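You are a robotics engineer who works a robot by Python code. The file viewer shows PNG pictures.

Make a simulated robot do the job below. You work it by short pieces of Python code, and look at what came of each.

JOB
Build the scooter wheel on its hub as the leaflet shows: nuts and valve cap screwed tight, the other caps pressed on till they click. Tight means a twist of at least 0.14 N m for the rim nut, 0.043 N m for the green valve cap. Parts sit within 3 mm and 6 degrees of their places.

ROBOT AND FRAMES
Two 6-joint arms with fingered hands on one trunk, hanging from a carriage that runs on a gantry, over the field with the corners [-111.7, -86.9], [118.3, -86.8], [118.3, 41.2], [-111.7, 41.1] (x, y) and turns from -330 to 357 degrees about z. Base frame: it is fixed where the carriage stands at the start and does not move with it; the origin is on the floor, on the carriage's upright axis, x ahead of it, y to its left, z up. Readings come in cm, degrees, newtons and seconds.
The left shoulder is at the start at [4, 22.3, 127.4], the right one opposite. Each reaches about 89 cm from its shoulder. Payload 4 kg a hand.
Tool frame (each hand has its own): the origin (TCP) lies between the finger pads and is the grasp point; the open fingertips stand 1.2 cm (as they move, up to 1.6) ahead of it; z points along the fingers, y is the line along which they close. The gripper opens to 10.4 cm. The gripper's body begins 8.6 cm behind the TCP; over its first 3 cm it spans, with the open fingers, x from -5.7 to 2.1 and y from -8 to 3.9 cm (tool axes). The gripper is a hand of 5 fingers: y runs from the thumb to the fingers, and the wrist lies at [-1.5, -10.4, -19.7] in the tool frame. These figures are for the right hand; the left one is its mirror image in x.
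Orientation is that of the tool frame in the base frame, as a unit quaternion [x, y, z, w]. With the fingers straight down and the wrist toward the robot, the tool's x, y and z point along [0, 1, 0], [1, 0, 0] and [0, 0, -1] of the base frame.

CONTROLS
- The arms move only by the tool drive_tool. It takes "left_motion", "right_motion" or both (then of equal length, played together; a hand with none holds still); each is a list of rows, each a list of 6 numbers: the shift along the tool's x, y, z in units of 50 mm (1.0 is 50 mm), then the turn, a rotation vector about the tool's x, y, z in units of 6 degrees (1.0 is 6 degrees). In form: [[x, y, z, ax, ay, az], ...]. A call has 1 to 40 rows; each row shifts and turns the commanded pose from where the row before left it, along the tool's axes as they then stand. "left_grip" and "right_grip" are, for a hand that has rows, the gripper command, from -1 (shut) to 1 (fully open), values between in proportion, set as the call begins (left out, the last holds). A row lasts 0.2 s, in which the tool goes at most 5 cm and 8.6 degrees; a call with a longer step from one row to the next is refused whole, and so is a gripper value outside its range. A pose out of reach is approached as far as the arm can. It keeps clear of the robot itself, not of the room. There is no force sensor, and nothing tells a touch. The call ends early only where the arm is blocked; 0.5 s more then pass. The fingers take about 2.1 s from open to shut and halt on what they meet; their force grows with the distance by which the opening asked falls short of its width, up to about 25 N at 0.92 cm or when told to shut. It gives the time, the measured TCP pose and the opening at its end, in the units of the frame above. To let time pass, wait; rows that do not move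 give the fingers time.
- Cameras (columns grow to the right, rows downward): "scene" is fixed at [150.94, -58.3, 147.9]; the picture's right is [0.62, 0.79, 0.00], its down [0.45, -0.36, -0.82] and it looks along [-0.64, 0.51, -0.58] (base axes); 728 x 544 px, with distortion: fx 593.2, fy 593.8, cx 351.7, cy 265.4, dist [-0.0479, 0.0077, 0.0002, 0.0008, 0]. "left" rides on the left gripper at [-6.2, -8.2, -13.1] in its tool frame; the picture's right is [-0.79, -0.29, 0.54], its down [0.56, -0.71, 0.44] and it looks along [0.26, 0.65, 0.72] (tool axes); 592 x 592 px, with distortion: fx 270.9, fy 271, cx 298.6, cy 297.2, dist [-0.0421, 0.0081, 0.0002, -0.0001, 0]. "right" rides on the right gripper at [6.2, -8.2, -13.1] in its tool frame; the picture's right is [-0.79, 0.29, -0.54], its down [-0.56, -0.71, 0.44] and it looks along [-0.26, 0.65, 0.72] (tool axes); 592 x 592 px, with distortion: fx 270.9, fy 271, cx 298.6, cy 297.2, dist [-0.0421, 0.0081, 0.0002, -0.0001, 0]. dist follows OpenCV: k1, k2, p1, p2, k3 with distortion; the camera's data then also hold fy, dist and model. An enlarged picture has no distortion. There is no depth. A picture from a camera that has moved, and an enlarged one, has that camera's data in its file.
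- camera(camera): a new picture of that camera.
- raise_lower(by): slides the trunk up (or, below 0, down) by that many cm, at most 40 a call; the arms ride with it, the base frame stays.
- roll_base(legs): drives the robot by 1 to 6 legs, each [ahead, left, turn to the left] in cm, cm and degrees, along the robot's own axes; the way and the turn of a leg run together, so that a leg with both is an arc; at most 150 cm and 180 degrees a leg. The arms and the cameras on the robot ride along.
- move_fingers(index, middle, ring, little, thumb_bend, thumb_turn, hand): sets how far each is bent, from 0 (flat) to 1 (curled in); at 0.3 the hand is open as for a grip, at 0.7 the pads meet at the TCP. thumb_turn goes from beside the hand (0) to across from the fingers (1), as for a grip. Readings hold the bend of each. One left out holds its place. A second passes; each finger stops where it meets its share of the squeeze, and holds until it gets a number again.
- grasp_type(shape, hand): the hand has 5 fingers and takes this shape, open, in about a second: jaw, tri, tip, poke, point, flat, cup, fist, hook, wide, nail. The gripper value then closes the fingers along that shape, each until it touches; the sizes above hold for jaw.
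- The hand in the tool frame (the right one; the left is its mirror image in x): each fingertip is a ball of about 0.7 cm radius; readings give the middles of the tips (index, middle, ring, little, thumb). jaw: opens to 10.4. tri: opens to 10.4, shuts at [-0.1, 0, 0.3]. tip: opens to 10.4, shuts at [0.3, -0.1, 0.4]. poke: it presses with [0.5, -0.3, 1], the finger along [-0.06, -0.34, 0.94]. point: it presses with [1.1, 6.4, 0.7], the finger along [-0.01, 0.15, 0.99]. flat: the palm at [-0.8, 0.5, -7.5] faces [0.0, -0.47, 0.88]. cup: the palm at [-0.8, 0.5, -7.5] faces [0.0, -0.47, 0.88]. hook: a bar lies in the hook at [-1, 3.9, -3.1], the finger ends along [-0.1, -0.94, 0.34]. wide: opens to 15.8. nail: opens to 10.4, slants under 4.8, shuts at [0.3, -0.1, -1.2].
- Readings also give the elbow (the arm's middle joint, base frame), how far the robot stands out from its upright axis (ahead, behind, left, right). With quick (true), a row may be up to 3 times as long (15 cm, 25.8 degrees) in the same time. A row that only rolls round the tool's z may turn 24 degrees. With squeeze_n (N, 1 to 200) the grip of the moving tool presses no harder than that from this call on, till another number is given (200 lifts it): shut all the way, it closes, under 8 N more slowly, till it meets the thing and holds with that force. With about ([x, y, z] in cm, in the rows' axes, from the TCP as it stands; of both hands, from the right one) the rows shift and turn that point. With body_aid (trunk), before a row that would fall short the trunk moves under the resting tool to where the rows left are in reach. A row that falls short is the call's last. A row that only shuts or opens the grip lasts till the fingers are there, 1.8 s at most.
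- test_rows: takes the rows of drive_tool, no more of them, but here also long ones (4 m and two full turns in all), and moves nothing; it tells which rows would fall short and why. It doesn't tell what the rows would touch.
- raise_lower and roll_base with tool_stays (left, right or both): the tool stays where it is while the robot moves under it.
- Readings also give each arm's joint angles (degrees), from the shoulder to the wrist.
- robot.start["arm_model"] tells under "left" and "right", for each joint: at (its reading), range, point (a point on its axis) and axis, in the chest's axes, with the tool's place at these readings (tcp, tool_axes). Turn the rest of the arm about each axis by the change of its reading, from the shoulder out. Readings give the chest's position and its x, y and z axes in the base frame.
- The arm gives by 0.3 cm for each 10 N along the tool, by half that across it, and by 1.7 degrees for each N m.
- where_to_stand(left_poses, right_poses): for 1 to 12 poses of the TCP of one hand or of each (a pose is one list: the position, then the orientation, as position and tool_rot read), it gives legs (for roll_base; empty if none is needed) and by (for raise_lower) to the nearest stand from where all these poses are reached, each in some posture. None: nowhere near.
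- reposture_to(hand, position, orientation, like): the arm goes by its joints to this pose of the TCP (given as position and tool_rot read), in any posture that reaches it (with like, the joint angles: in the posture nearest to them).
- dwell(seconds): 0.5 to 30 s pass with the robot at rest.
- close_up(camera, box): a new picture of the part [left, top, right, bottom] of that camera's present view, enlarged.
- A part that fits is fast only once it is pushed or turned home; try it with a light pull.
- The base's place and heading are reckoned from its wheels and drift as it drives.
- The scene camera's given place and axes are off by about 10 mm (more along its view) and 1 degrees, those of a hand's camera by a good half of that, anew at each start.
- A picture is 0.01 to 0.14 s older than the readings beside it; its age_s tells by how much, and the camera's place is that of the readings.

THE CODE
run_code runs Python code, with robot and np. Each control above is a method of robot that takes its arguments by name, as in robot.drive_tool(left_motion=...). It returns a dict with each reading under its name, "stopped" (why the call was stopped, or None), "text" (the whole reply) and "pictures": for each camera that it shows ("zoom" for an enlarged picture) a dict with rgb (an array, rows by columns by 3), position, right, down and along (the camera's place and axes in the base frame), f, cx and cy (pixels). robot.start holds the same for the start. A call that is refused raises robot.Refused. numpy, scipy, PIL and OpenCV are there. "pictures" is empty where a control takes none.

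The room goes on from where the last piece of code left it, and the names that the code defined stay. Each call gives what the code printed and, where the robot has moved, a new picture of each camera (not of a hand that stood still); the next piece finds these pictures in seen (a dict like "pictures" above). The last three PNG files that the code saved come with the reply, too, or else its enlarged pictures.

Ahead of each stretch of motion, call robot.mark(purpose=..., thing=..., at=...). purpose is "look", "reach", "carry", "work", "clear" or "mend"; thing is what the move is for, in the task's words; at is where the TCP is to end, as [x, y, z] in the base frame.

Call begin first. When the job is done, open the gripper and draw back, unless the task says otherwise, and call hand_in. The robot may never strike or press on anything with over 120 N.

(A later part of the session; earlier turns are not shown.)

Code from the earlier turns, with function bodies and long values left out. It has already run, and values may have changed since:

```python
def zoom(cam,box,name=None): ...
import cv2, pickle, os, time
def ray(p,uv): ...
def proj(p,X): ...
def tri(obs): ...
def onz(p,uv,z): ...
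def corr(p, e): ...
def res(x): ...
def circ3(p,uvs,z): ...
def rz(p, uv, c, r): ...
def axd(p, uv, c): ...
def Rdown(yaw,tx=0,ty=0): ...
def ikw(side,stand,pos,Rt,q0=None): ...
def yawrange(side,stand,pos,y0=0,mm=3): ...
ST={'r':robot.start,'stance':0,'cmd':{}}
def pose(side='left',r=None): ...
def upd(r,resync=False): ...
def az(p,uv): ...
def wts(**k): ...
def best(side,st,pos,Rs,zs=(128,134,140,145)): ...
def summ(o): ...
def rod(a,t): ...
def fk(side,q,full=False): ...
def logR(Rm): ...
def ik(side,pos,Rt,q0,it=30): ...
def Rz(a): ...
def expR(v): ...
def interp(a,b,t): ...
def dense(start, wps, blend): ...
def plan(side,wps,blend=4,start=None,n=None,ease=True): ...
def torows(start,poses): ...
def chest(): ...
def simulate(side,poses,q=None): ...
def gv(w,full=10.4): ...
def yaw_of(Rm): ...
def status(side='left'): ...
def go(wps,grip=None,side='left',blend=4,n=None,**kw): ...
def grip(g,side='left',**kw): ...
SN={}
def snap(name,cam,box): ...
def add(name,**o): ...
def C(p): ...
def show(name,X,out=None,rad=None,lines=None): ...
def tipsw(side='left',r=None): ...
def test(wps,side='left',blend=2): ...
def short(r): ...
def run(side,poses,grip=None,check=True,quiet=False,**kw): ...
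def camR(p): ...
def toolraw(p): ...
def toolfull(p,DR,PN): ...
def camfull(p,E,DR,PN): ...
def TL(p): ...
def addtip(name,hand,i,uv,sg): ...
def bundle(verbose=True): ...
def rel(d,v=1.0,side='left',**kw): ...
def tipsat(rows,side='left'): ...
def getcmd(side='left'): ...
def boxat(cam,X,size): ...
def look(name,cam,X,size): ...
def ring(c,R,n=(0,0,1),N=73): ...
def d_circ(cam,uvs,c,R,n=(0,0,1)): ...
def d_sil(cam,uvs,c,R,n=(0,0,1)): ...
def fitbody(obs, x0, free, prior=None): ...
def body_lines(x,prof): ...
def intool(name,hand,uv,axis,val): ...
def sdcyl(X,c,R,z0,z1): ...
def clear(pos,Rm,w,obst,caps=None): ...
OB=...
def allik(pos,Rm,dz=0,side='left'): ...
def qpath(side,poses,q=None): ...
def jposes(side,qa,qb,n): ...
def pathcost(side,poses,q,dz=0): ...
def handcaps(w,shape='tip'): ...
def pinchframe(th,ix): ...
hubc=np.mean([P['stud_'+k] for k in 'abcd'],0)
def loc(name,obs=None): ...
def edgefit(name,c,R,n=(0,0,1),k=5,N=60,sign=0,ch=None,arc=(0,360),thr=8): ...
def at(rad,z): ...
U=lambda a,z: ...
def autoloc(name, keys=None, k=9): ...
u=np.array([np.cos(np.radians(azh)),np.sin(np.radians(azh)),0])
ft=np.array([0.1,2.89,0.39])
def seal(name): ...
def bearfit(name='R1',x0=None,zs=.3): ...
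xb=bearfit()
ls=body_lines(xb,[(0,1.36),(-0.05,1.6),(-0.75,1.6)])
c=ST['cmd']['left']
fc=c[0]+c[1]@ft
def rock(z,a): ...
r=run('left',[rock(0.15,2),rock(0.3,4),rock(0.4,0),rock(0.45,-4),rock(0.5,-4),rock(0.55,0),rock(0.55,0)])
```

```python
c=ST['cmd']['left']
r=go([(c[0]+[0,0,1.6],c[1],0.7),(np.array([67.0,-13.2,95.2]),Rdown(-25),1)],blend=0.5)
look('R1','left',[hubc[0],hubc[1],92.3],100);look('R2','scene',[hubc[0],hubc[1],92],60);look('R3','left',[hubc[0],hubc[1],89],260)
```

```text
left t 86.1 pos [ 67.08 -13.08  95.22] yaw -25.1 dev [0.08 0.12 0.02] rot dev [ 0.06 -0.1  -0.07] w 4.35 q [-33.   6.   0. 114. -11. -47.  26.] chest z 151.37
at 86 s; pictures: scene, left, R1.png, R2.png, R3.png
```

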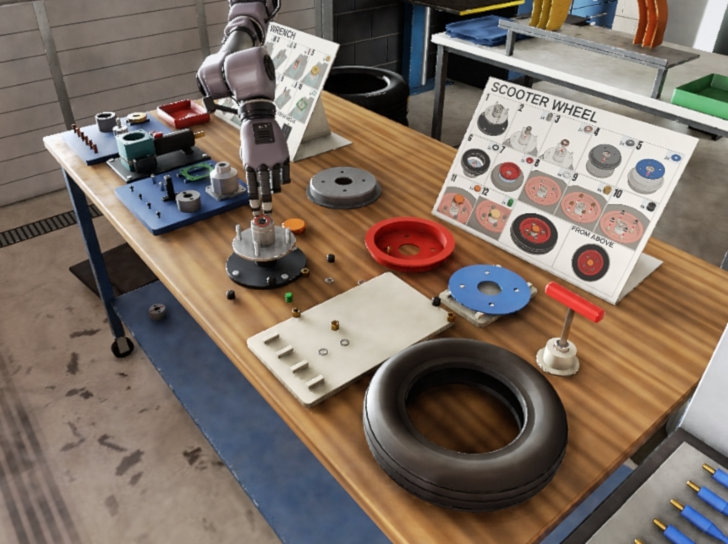

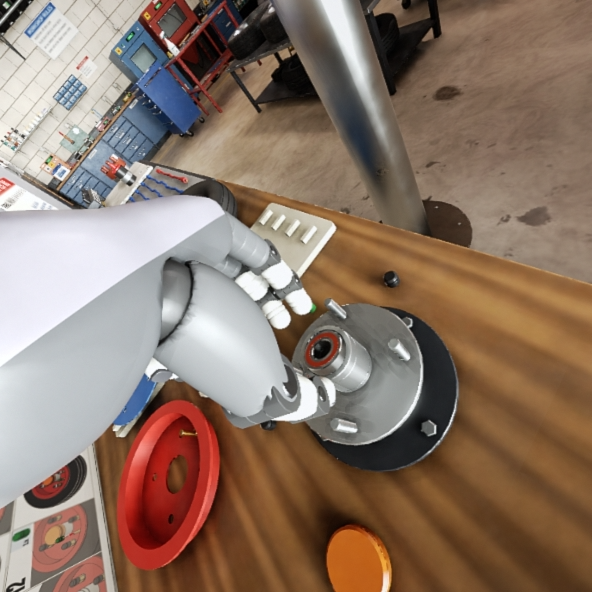

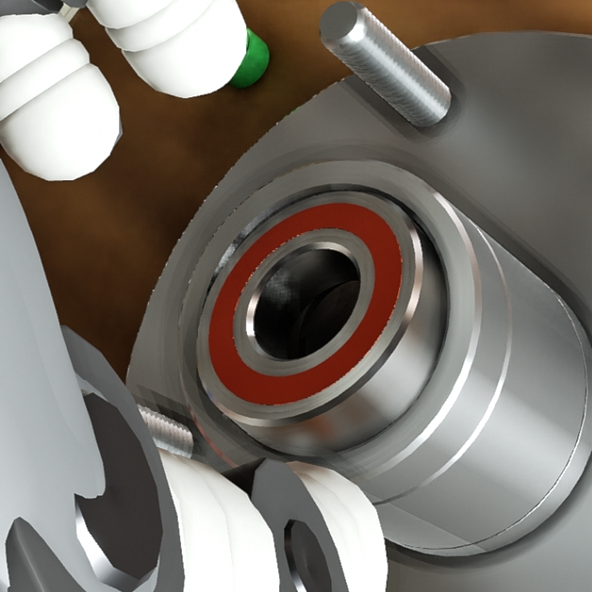

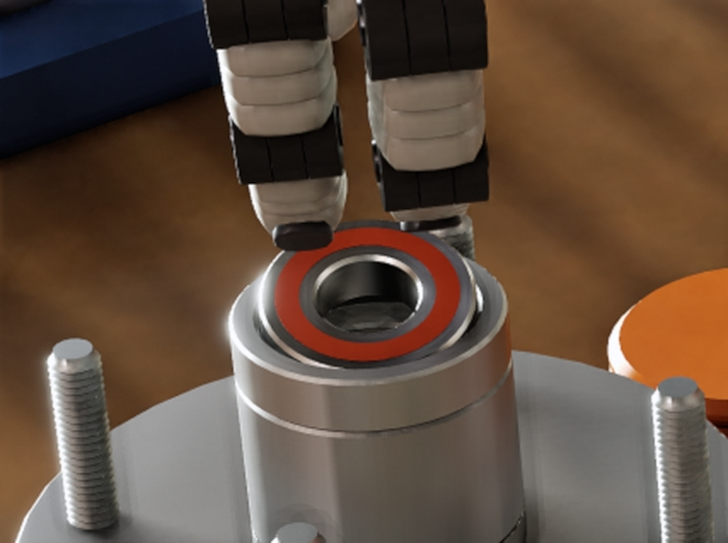

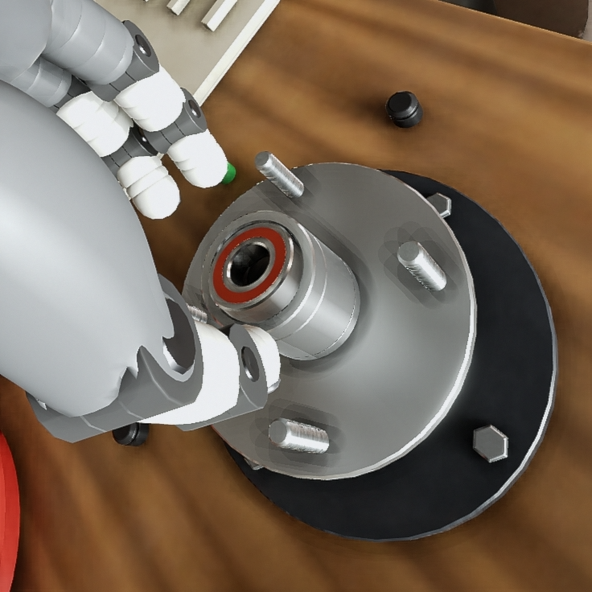

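```python
add('R3',stud_a=(408,252),stud_b=(277,431),stud_d=(264,161),cap1_top=(401,104))
tp,tR=loc('R3');print(tp-ST['cmd']['left'][0])
def seal(name):
    im=cv2.GaussianBlur(SN[name]['rgb'].astype(float),(0,0),0.8);m=((im[...,0]-im[...,1]>45)&(im[...,0]>2.0*im[...,1])).astype(np.uint8)
    cs,h=cv2.findContours(m,cv2.RETR_CCOMP,cv2.CHAIN_APPROX_NONE);cs=sorted(cs,key=cv2.contourArea)[::-1]
    return [c[:,0].astype(float) for c in cs[:2]]
a,ai=seal('R1');b,bi=seal('R2');b=b[~((b[:,0]<340)&(b[:,1]<262))]
xb=fitbody([('R1','c',0,1.36,a[::len(a)//20]),('R2','c',0,1.36,b[::len(b)//20])],[67.85,-13.3,92,5,15,0],[0,1,2,3,4,5])
n=expR(np.radians([xb[3],xb[4],0]))[:,2];azh=np.degrees(np.arctan2(-n[1],-n[0]));print('high az',azh,'tilt',np.degrees(np.arccos(n[2])),'offset',xb[:2]-hubc[:2])
ls=body_lines(xb,[(0,0.75),(-0.8,0.75),(-0.05,1.6),(-0.75,1.6)])+[ring([hubc[0],hubc[1],91.68],1.65)]
show('R1',[],lines=ls);show('R2',[],lines=ls)
```

```text
loc [-0.08 -0.05  0.03 -0.06 -0.03  0.03] res px [ 0.1  0.4  1.3  0.8 -0.9 -1.4 -0.1 -0.7]
[-0.01  0.15  0.11]
fit [ 67.92 -13.34  91.97   6.99  13.99  -0.01] res [ 0.5  0.   0.1  0.5  0.4 -0.   0.2  0.9  1.4  1.4  1.6  0.6  0.2  0.1 -0.6 -0.3 -1.2 -0.9 -1.2 -0.5  0.1  0.7  1.  -0.3 -1.4  1.1  1.9  1.4  1.5
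  0.4  0.6 -0.1 -0.2 -1.  -1.8 -2.1 -2.4 -2.4 -1.2 -0.3 -0.1  0.4]
high az 153.44973573623298 tilt 15.640484017268038 offset [ 0.12 -0.05]
at 86 s; pictures: R1.png, R2.png
```

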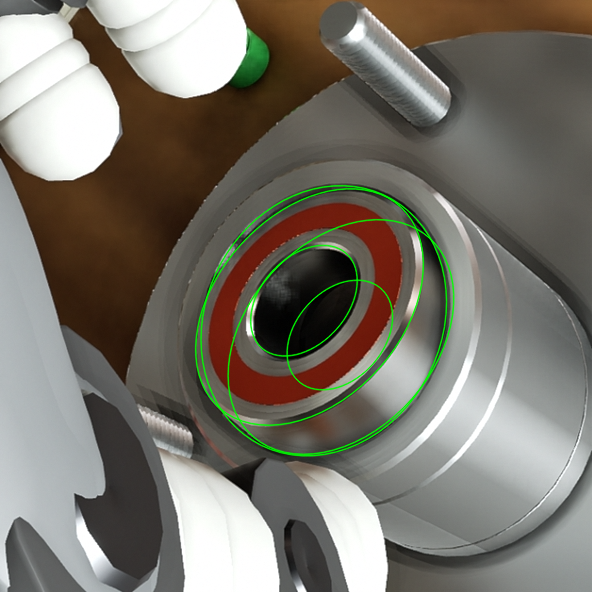

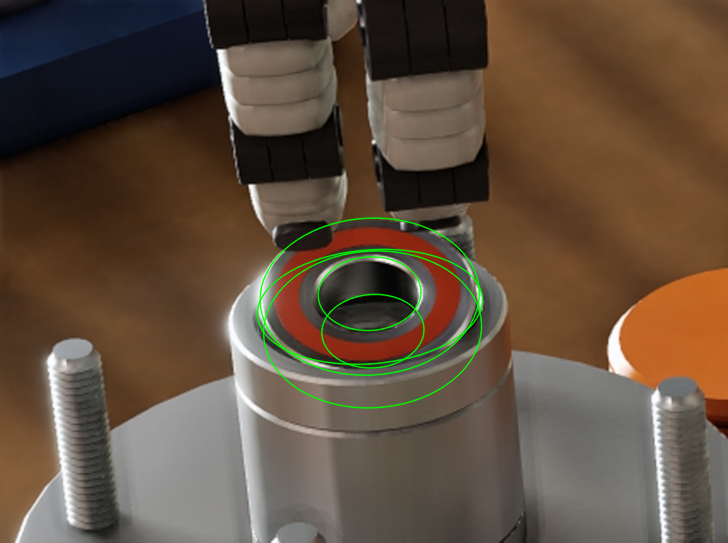

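```python
robot.mark(purpose='mend',thing='bearing, tilted in its seat',at=[66.9,-12.8,92.6])
r=upd(robot.grasp_type(shape='tip',hand='left'))
u=np.array([np.cos(np.radians(azh)),np.sin(np.radians(azh)),0])
Fw,_=pinchframe((0,-1.15,0.33),(-0.45,1.08,0.4))
Rw=Rdown(azh-180,11,0)@Fw.T;print(Rw@np.array([0.45,-2.23,-0.07]),u)
hole=xb[:3]+0.12*n
it=np.array([-0.55,1.38,0.4])
pw=hole+1.2*n-Rw@it
r=go([(pw+[0,0,0.8],Rw,0.6),(pw,Rw,0.3)],grip=gv(1.4),blend=0.2,n=12);print(r['left_fingertips'])
look('R1','left',[hubc[0],hubc[1],92.8],100);look('R2','scene',[hubc[0],hubc[1],92.5],60);look('R3','left',[hubc[0],hubc[1],89],260)
```

```text
[-2.    1.    0.43] [-0.89  0.45  0.  ]
left t 89.7 pos [ 67.11 -12.7   93.75] yaw -15.1 dev [-0.02 -0.06 -0.12] rot dev [ 0.09  0.18 -0.11] w 1.56 q [-27.   4.   0. 111. -12. -61.  32.] chest z 151.37
[[-0.68, 1.32, 0.46], [0.99, -0.44, -4.82], [2.63, -0.69, -5.63], [4.19, -1.01, -6.19], [0.03, -1.29, 0.21]]
at 90 s; pictures: scene, left, R1.png, R2.png, R3.png
```

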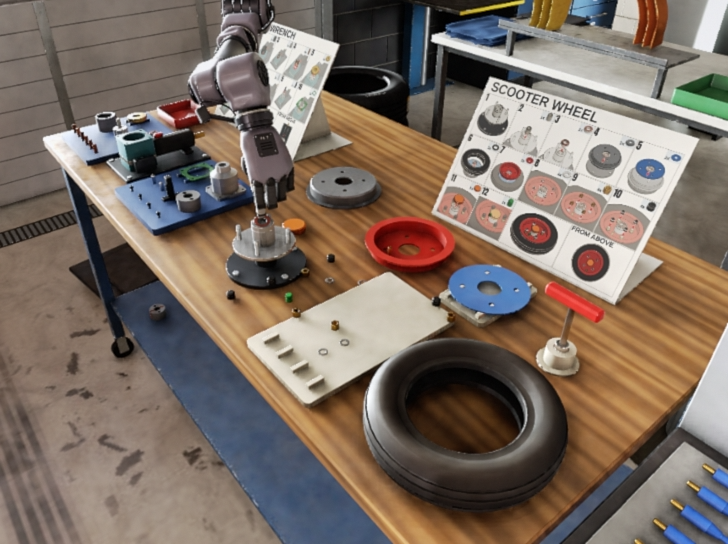

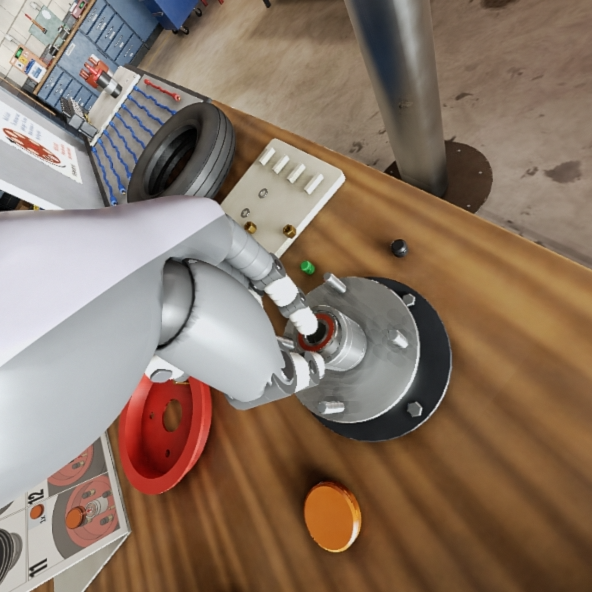

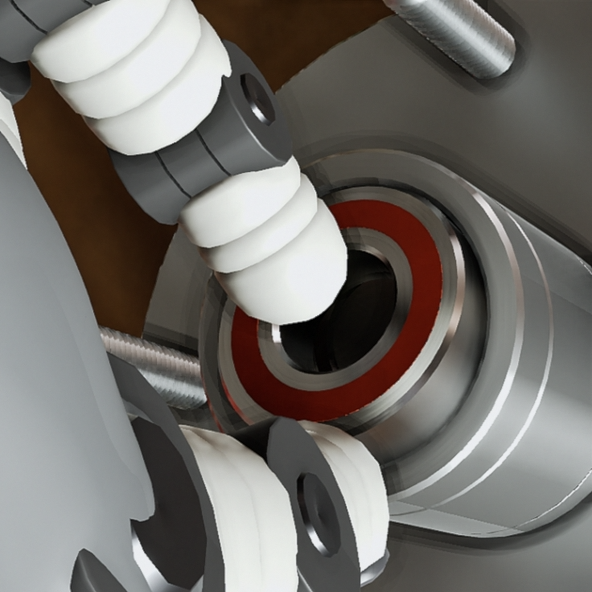

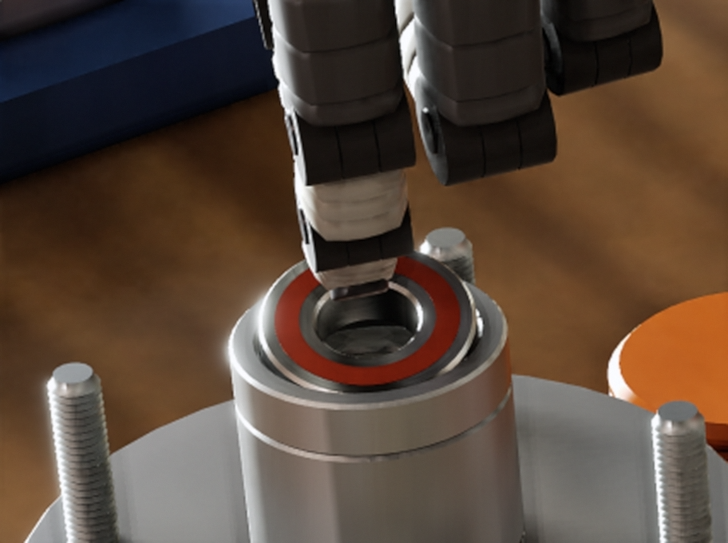

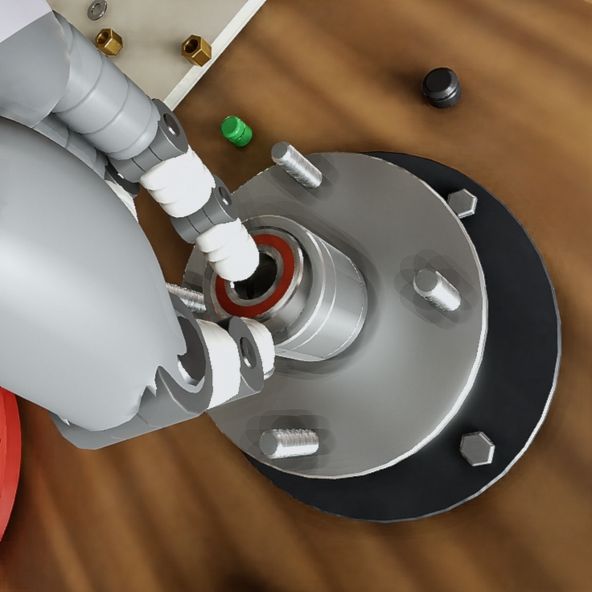

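```python
add('R3',stud_a=(426,281),stud_b=(269,443),stud_d=(282,151),cap1_top=(439,82),green_top=(232,126),bolt2=(461,203))
tp,tR=loc('R3')
it=intool2=None
def intool(name,hand,uv,axis,val):
    o,d=ray(C(SN[name]),uv);tp,tR=TL(hand);o=tR.T@(o-tp);d=tR.T@d;return o+d*(val-o[axis])/d[axis]
it=intool('R1','R1',(284,261),2,0.42);print('index in tool',it)
iw=tp+tR@it;print(iw,tri([(C(SN['R1']),(284,261)),(C(SN['R2']),(353,250))]),'hole',hole,'rel',iw-hole,(iw-hole)@n)
d=hole+0.03*u-iw;c=ST['cmd']['left']
r=go([(c[0]+d+0.6*n,c[1],0.4),(c[0]+d,c[1],0.2)],blend=0.05);print(r['left_fingertips'])
look('R1','left',[hubc[0],hubc[1],92.5],100);look('R2','scene',[hubc[0],hubc[1],92.5],60)
```

```text
loc [-0.01  0.    0.1  -0.05 -0.03  0.05] res px [ 0.   0.   0.4  0.7 -1.  -0.3 -1.2  0.4  0.4 -0.6  0.5 -0.4]
index in tool [-0.62  1.29  0.42]
[ 68.04 -13.5   93.21] (array([ 68.02, -13.53,  93.23]), [0.02, 0.02]) hole [ 67.95 -13.35  92.09] rel [ 0.09 -0.15  1.12] 1.1233493578275382
left t 91.1 pos [ 67.15 -12.43  92.76] yaw -15.1 dev [0.14 0.05 0.01] rot dev [ 0.16  0.09 -0.12] w 1.53 q [-27.   4.   0. 109. -12. -59.  32.] chest z 151.37
[[-0.7, 1.12, 0.36], [0.94, -0.28, -4.78], [2.62, -0.64, -5.49], [4.25, -0.85, -6.22], [0.01, -1.47, 0.26]]
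at 91 s; pictures: scene, left, R1.png, R2.png
```

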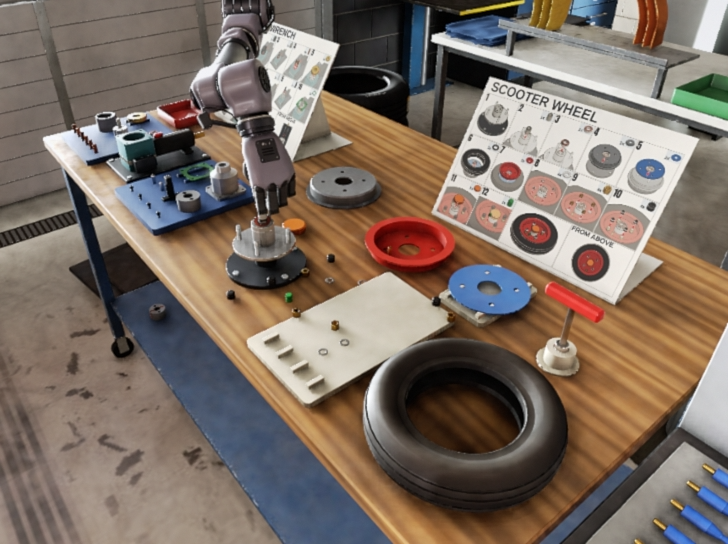

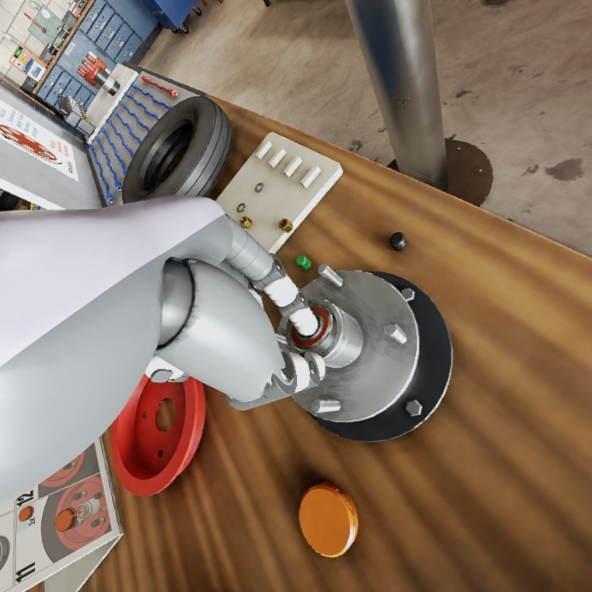

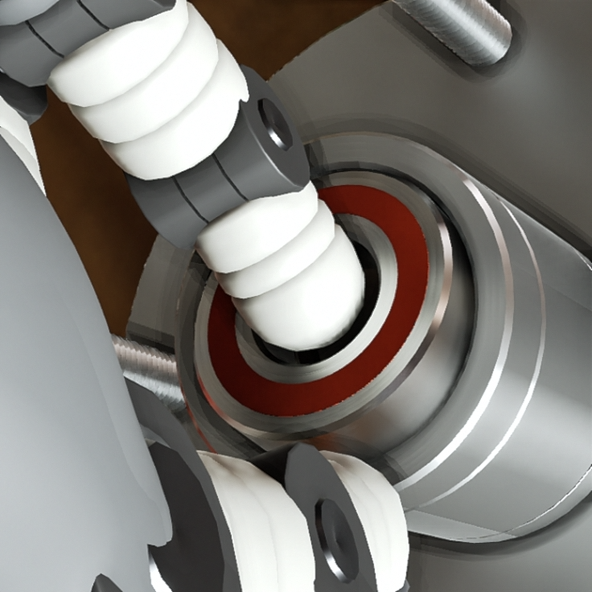

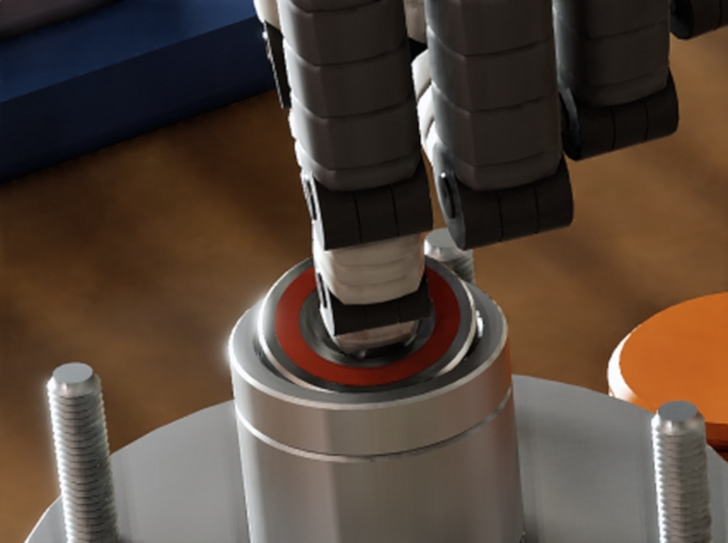

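```python
r=grip(-1,squeeze_n=10)
look('R1','left',[hubc[0],hubc[1],92.5],100)
r=rel([0,0,1.4],0.3);print(r['left_fingertips'])
look('S1b','left',[hubc[0],hubc[1],93.2],100);look('S2b','scene',[hubc[0],hubc[1],92.5],60)
```

```text
left t 92.6 pos [ 67.2  -12.44  92.78] yaw -15.1 dev [0.19 0.04 0.03] rot dev [ 0.16  0.09 -0.12] w 0.25 q [-27.   4.   0. 109. -12. -59.  33.] chest z 151.37
tips [[-0.61, 0.8, 0.37], [0.95, -0.36, -5.42], [2.62, -0.66, -6.09], [4.26, -0.86, -6.54], [0.02, -0.81, 0.25]]
left t 94.5 pos [ 67.   -12.47  94.07] yaw -15.1 dev [-0.01  0.01 -0.08] rot dev [ 0.25  0.16 -0.12] w 0.0 q [-27.   4.   0. 112. -12. -61.  32.] chest z 151.37
[[-0.64, 0.33, 0.33], [1.04, -0.27, -5.24], [2.62, -0.66, -6.09], [4.26, -0.86, -6.54], [0.18, -0.39, 0.25]]
at 94 s; pictures: scene, left, R1.png, S1b.png, S2b.png
```

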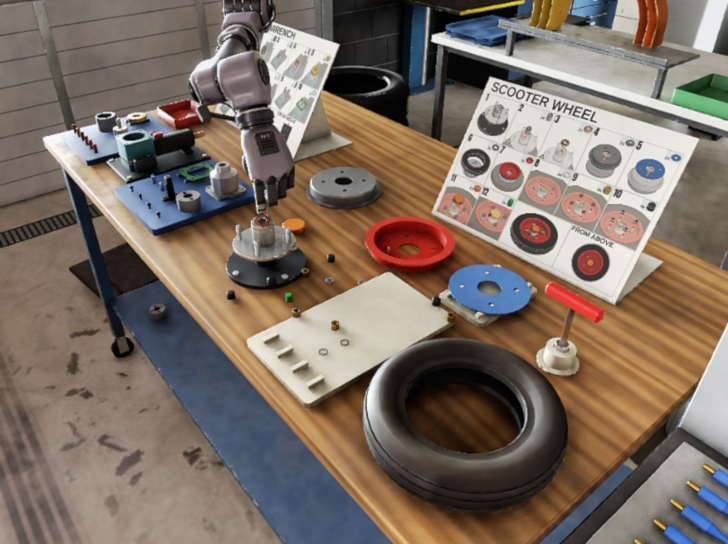

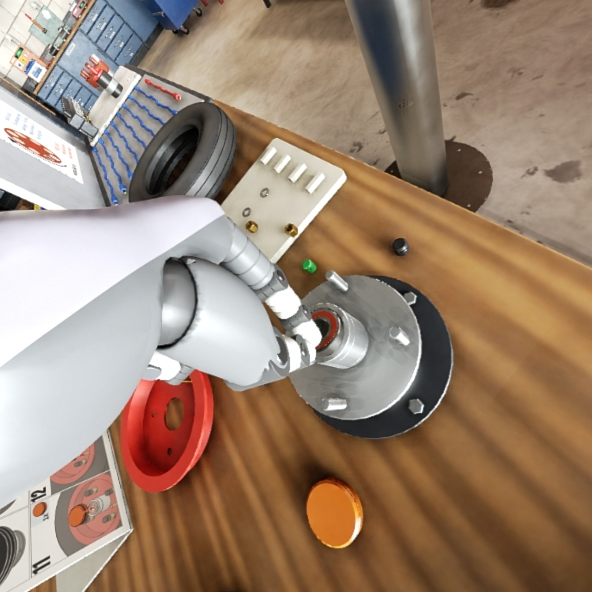

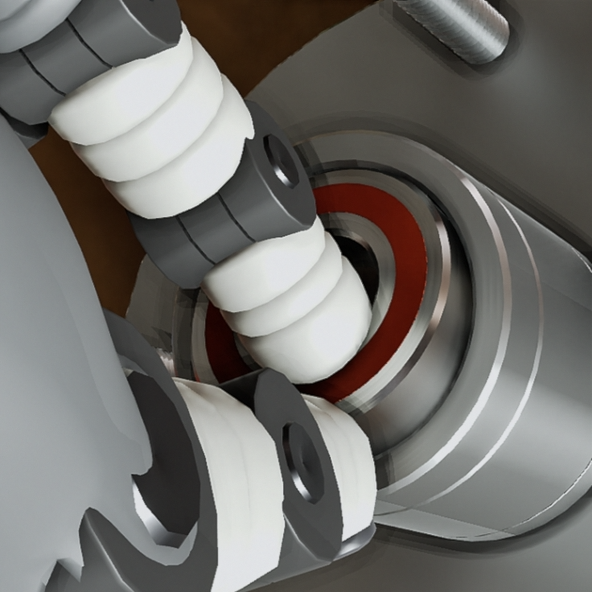

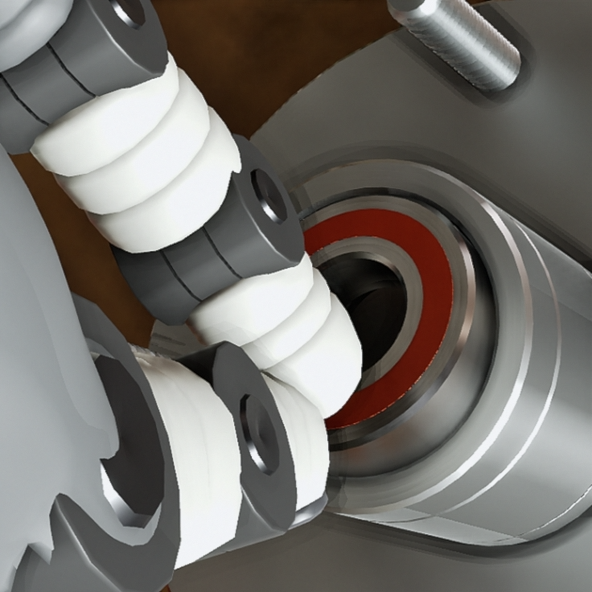

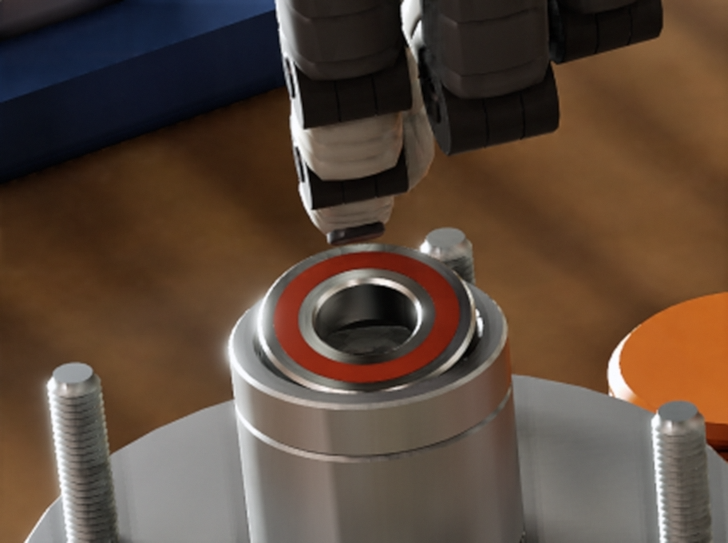

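```python
c=ST['cmd']['left']
Ri=Rdown(azh-180+20)
r=go([(np.array([65.3,-12.2,94.6]),Ri,0.5)],grip=gv(4.6),n=8,squeeze_n=200);print(r['left_fingertips'],r['left_bend'])
r=upd(robot.move_fingers(index=0.5,thumb_bend=0.8,hand='left'));print(r['left_fingertips'],r['left_bend'],r['left_grip_width'])
look('R1','left',[hubc[0],hubc[1],93.2],130);look('R2','scene',[hubc[0],hubc[1],94],70)
for n_ in ('R1','R2'): show(n_,[tipsw()[i] for i in (0,4)],rad=.68)
```

```text
left t 96.6 pos [ 65.31 -12.16  94.51] yaw -6.5 dev [ 0.01  0.04 -0.09] rot dev [-0.07  0.25  0.06] w 4.62 q [-33.  -2.   0. 111. -28. -49.  46.] chest z 151.37
[[-0.8, 2.96, 0.39], [1.01, -0.5, -4.69], [2.62, -0.71, -5.47], [4.16, -1.01, -6.25], [0.0, -3.16, 0.31]] [0.53, 0.93, 0.95, 0.96, 0.53, 1.0]
[[-0.8, 3.28, 0.45], [1.01, -0.5, -4.69], [2.62, -0.71, -5.47], [4.16, -1.01, -6.25], [-0.7, 1.02, -0.46]] [0.5, 0.93, 0.95, 0.96, 0.8, 1.0] 0.94
at 98 s; pictures: scene, left, R1.png, R2.png
```

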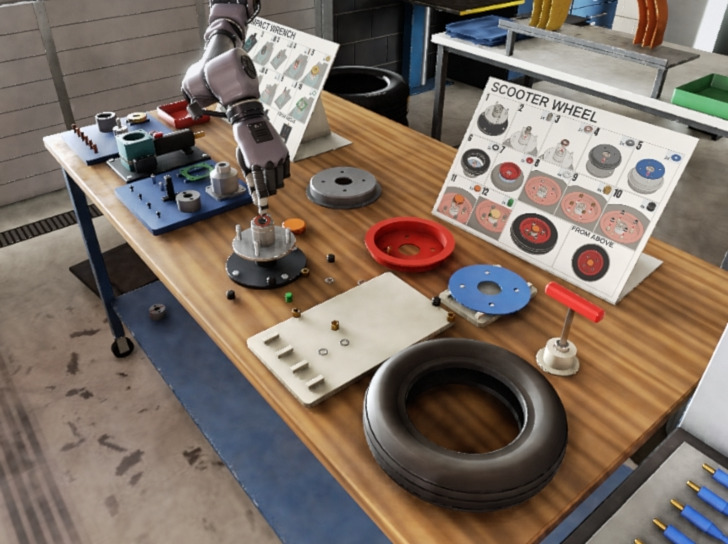

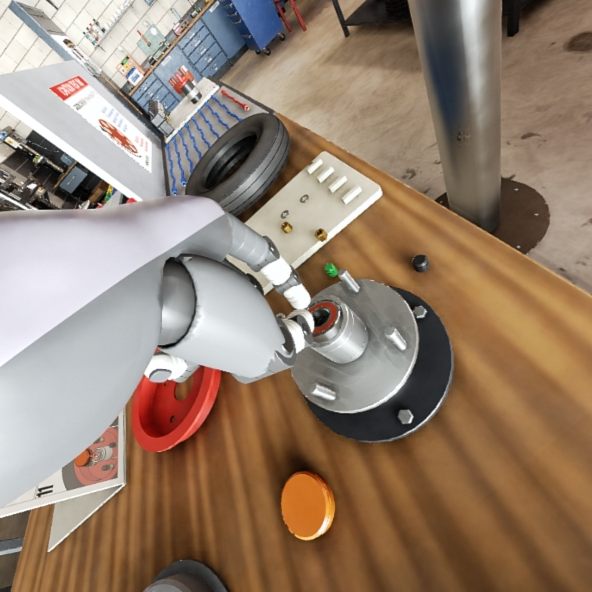

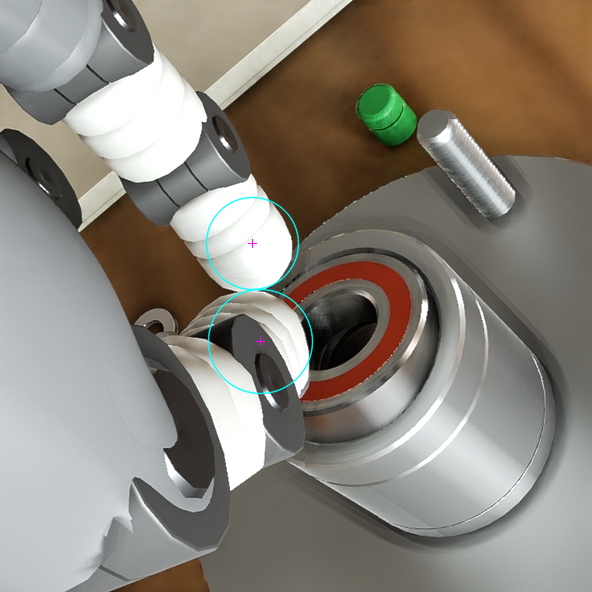

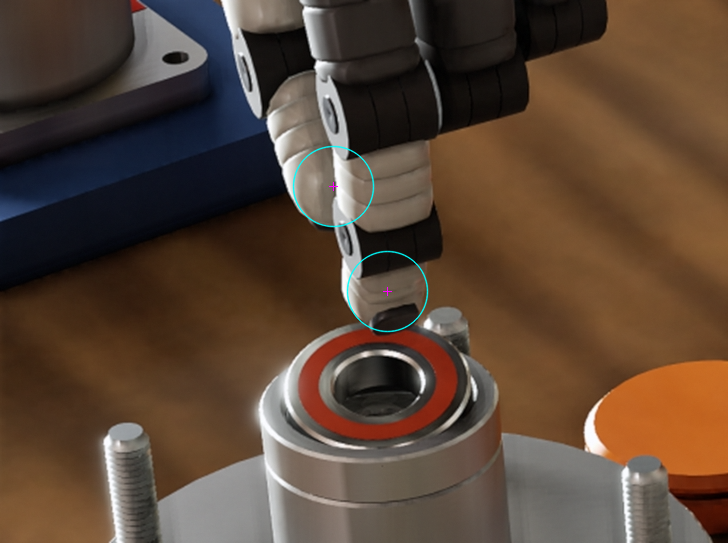

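```python
print(intool('R1','R1',(246,243),2,0.43))
r=upd(robot.move_fingers(thumb_bend=0.775,hand='left'));print(r['left_fingertips'],r['left_bend'])
it=np.array([-0.86,3.3,0.43]);Ri=Rdown(azh-180+2)
hole=xb[:3]
r=go([(hole+1.05*n-Ri@it,Ri,0.5)],n=4)
look('R1','left',[hubc[0],hubc[1],92.8],100);look('R2','scene',[hubc[0],hubc[1],92.5],60);look('R3','left',[hubc[0],hubc[1],89],260)
```

```text
[-0.82  3.38  0.43]
[[-0.8, 3.28, 0.45], [1.01, -0.5, -4.69], [2.62, -0.71, -5.47], [4.16, -1.01, -6.25], [-0.61, 0.43, -0.23]] [0.5, 0.93, 0.95, 0.96, 0.77, 1.0]
left t 99.7 pos [ 65.62 -11.28  93.38] yaw -24.3 dev [ 0.09  0.03 -0.03] rot dev [ 0.12 -0.19  0.21] w 1.31 q [-36.   6.   0. 111. -13. -41.  29.] chest z 151.37
at 100 s; pictures: scene, left, R1.png, R2.png, R3.png
```

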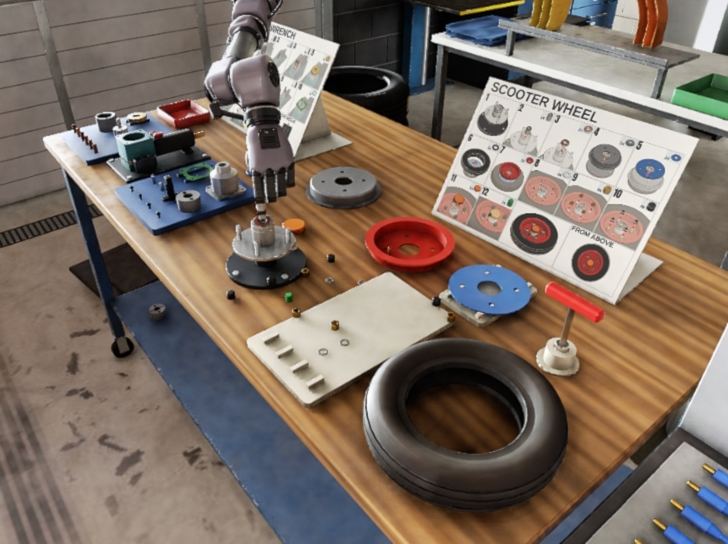

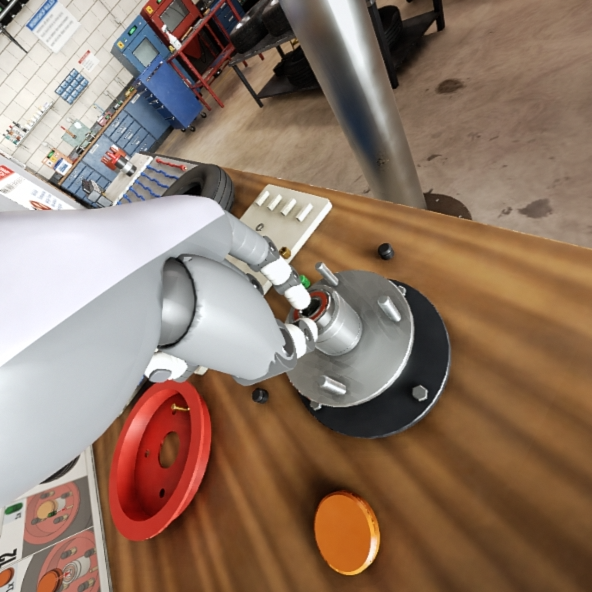

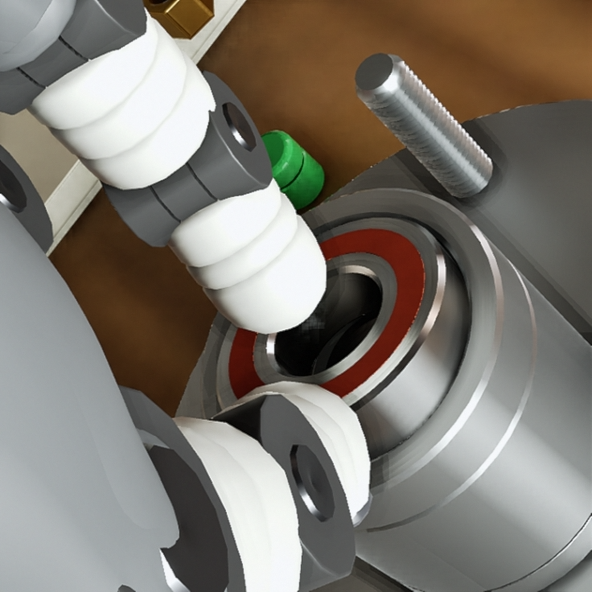

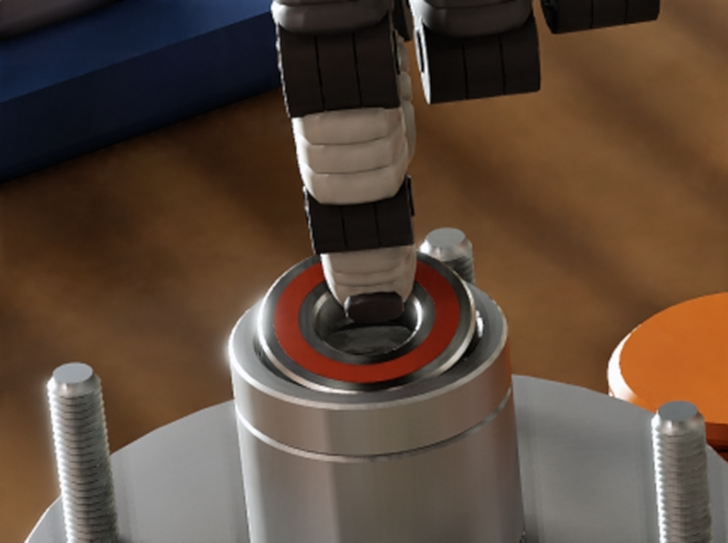

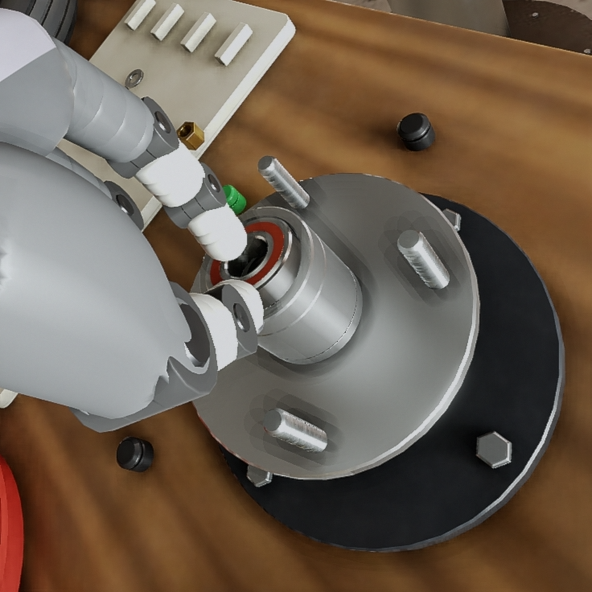

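```python
add('R3',stud_a=(408,240),stud_b=(272,419),stud_d=(267,163),cap1_top=(413,125),cap2_top=(128,454))
tp,tR=loc('R3');it=intool('R1','R1',(267,273),2,0.43);iw=tp+tR@it;print(it,iw-hole,(iw-hole)@n,tri([(C(SN['R1']),(267,273)),(C(SN['R2']),(370,268))]))
d=hole+0.03*u-iw;c=ST['cmd']['left']
r=go([(c[0]+d+0.7*n,c[1],0.3),(c[0]+d-0.5*n,c[1],0.2)],blend=0.05);print(r['left_fingertips'])
look('R1','left',[hubc[0],hubc[1],92.3],100);look('R2','scene',[hubc[0],hubc[1],92.5],60)
```

```text
loc [-0.09 -0.06 -0.02 -0.06 -0.05 -0.02] res px [ 0.4 -0.4  1.2  1.5 -0.6  0.4 -0.3 -0.7 -0.2 -1.7]
[-0.81  3.33  0.43] [ 0.26 -0.01  0.98] 1.0048809841877218 (array([ 68.18, -13.36,  92.94]), [0.02, 0.02])
left t 102.1 pos [ 65.15 -11.14  91.81] yaw -24.2 dev [ 0.03  0.09 -0.14] rot dev [0.1  0.06 0.31] w 1.33 q [-36.   5.   0. 108. -14. -39.  30.] chest z 151.36
[[-0.92, 3.28, 0.26], [1.01, -0.5, -4.69], [2.62, -0.71, -5.47], [4.16, -1.01, -6.25], [-0.61, 0.43, -0.23]]
at 102 s; pictures: scene, left, R1.png, R2.png
```

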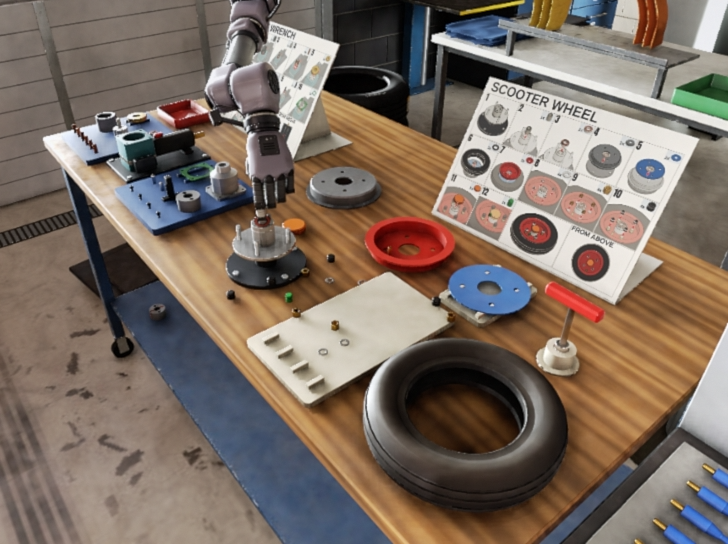

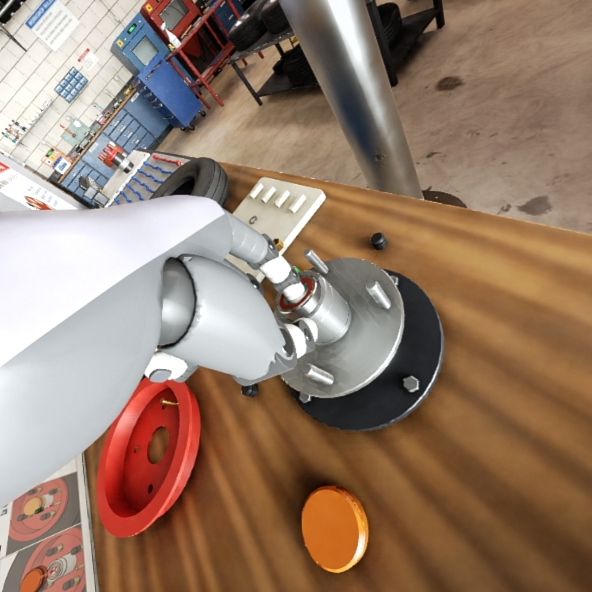

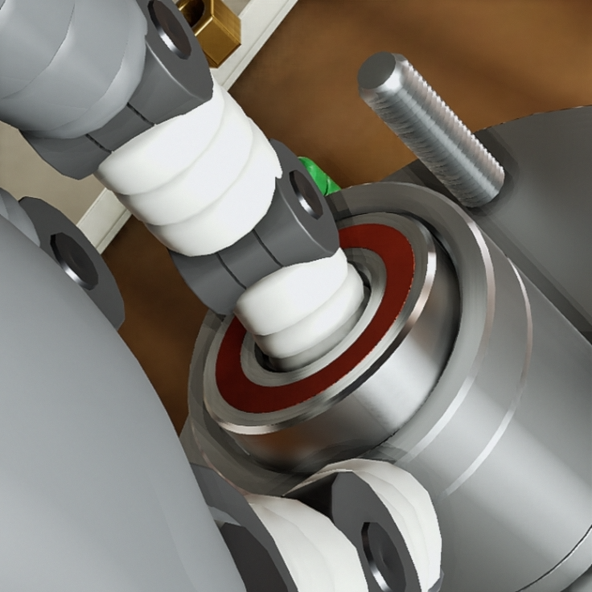

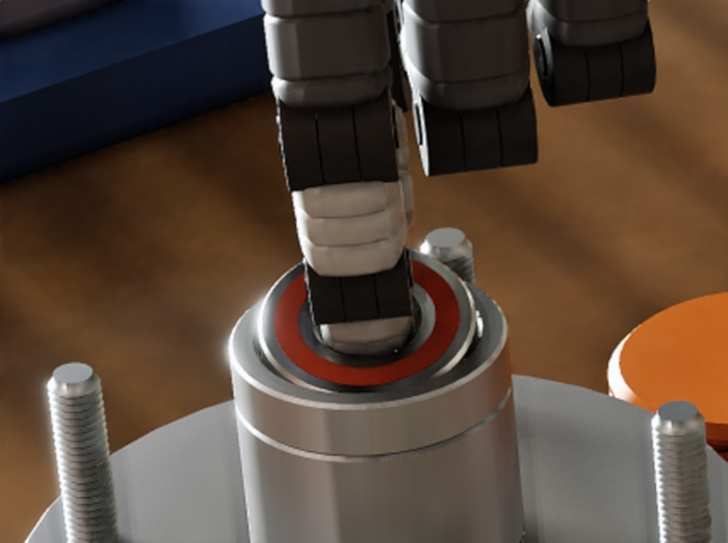

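```python
r=rel(0.17*n,0.3,squeeze_n=14)
r=upd(robot.move_fingers(index=0.56,thumb_bend=0.87,hand='left'));print(r['left_fingertips'],r['left_bend'],r['left_grip_width']);status()
look('R1','left',[hubc[0],hubc[1],92.3],100);look('R2','scene',[hubc[0],hubc[1],92.5],60)
```

```text
left t 102.8 pos [ 65.42 -11.34  92.  ] yaw -24.2 dev [ 0.26 -0.09 -0.12] rot dev [ 0.06 -0.1   0.31] w 1.19 q [-36.   5.   0. 109. -14. -39.  30.] chest z 151.37
[[-0.8, 3.19, 0.37], [1.01, -0.5, -4.69], [2.62, -0.71, -5.47], [4.16, -1.01, -6.25], [-0.73, 1.87, -0.91]] [0.51, 0.93, 0.95, 0.96, 0.82, 1.0] 0.36
left t 104.0 pos [ 65.   -11.14  92.13] yaw -24.2 dev [-0.16  0.11  0.01] rot dev [ 0.06 -0.1   0.31] w 0.36 q [-36.   5.   0. 109. -14. -39.  30.] chest z 151.38
at 104 s; pictures: scene, left, R1.png, R2.png
```

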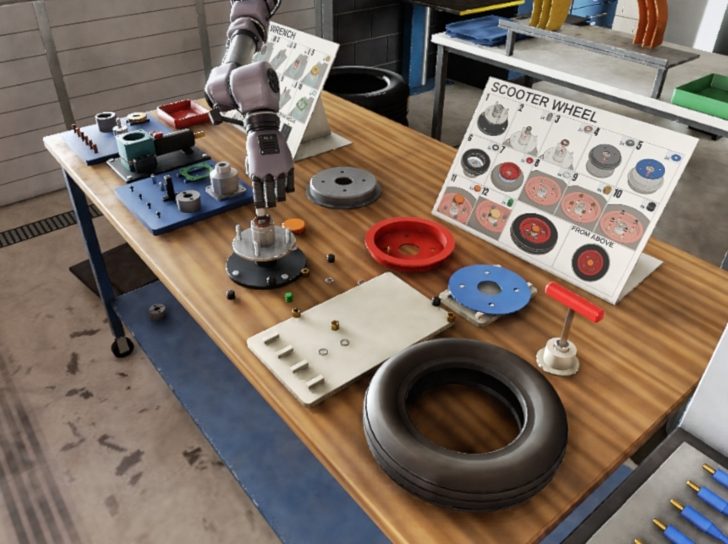

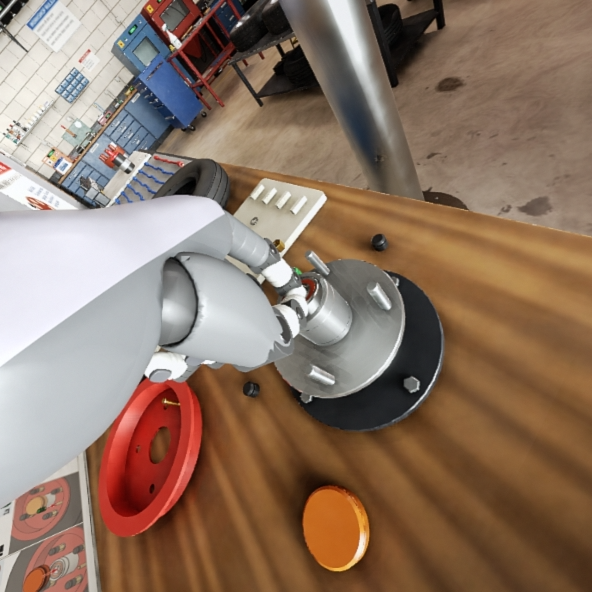

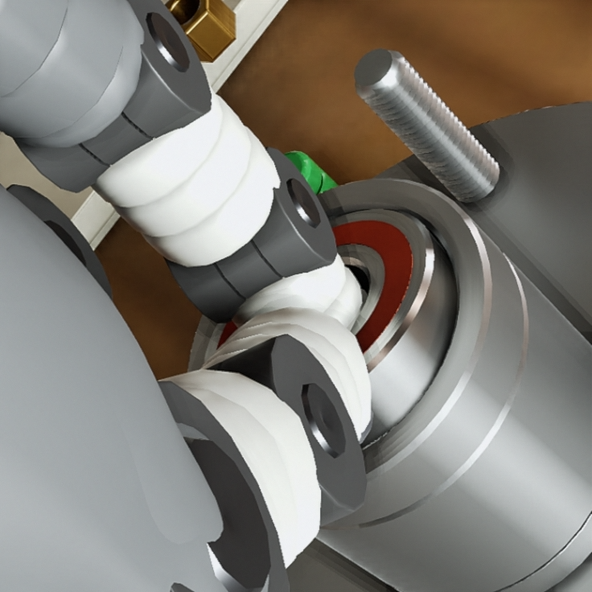

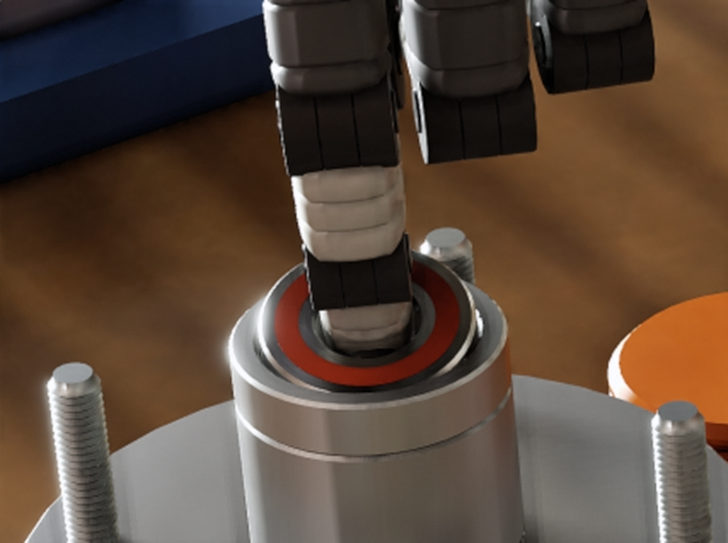

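```python
r=upd(robot.move_fingers(index=0.5,thumb_bend=0.55,hand='left'));print(r['left_fingertips']);status()
c=ST['cmd']['left'];base=(c[0]-0.22*n,c[1])
piv=xb[:3]+1.6*(u*np.cos(np.radians(15.6))+np.array([0,0,np.sin(np.radians(15.6))]))-0.9*n;ax=np.cross([0,0,1],u);print(piv,ax,expR(ax*np.radians(15.6))@n)
def lever(a_lift,a_rot,bias):
    # fingertip follows the ring turned by a_lift about the pivot; the hand turns by a_rot about the fingertip
    tip0=base[0]+base[1]@it;tip=piv+expR(ax*np.radians(a_lift))@(tip0-piv)+bias*u
    Rm=expR(ax*np.radians(a_rot))@base[1];return (tip-Rm@it,Rm)
ps=[base,lever(0,3,0.08),lever(0,6,0.16),lever(2,9,0.2),lever(5,12,0.2),lever(8,15,0.2),lever(11,18,0.2),lever(14,21,0.2),lever(16,23,0.2)]
print(simulate('left',ps),[clear(p[0],p[1],4.6,{k:OB[k] for k in ('flange','studb','studc')}) for p in ps[-1:]])
r=run('left',ps);print(r['left_fingertips'])
look('R1','left',[hubc[0],hubc[1],92.3],100);look('R2','scene',[hubc[0],hubc[1],92.5],60)
```

```text
[[-0.8, 3.13, 0.43], [1.01, -0.5, -4.69], [2.62, -0.71, -5.47], [4.16, -1.01, -6.25], [0.0, -2.19, 0.36]]
left t 106.0 pos [ 65.21 -11.26  92.17] yaw -24.2 dev [ 0.05 -0.01  0.05] rot dev [ 0.06 -0.1   0.31] w 3.87 q [-36.   5.   0. 109. -14. -39.  29.] chest z 151.37
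[ 66.33 -12.54  91.53] [-0.45 -0.89  0.  ] [ 0. -0.  1.]
{'ok': True, 'margin': np.float64(25.4), 'jump': np.float64(28.4), 'elbow_z': 122, 'q': array([ -41.,   16.,    0.,   89., -112.,  -17.,  139.])} [{}]
left t 108.3 pos [ 65.08 -11.09  91.08] yaw -24.5 dev [0.1  0.07 0.05] rot dev [ 0.07  0.   -0.1 ] w 4.01 q [ -40.   16.    0.   88. -112.  -17.  139.] chest z 151.37
[[-0.82, 3.32, 0.4], [1.01, -0.5, -4.69], [2.62, -0.71, -5.47], [4.16, -1.01, -6.25], [0.0, -2.19, 0.36]]
at 108 s; pictures: scene, left, R1.png, R2.png
```

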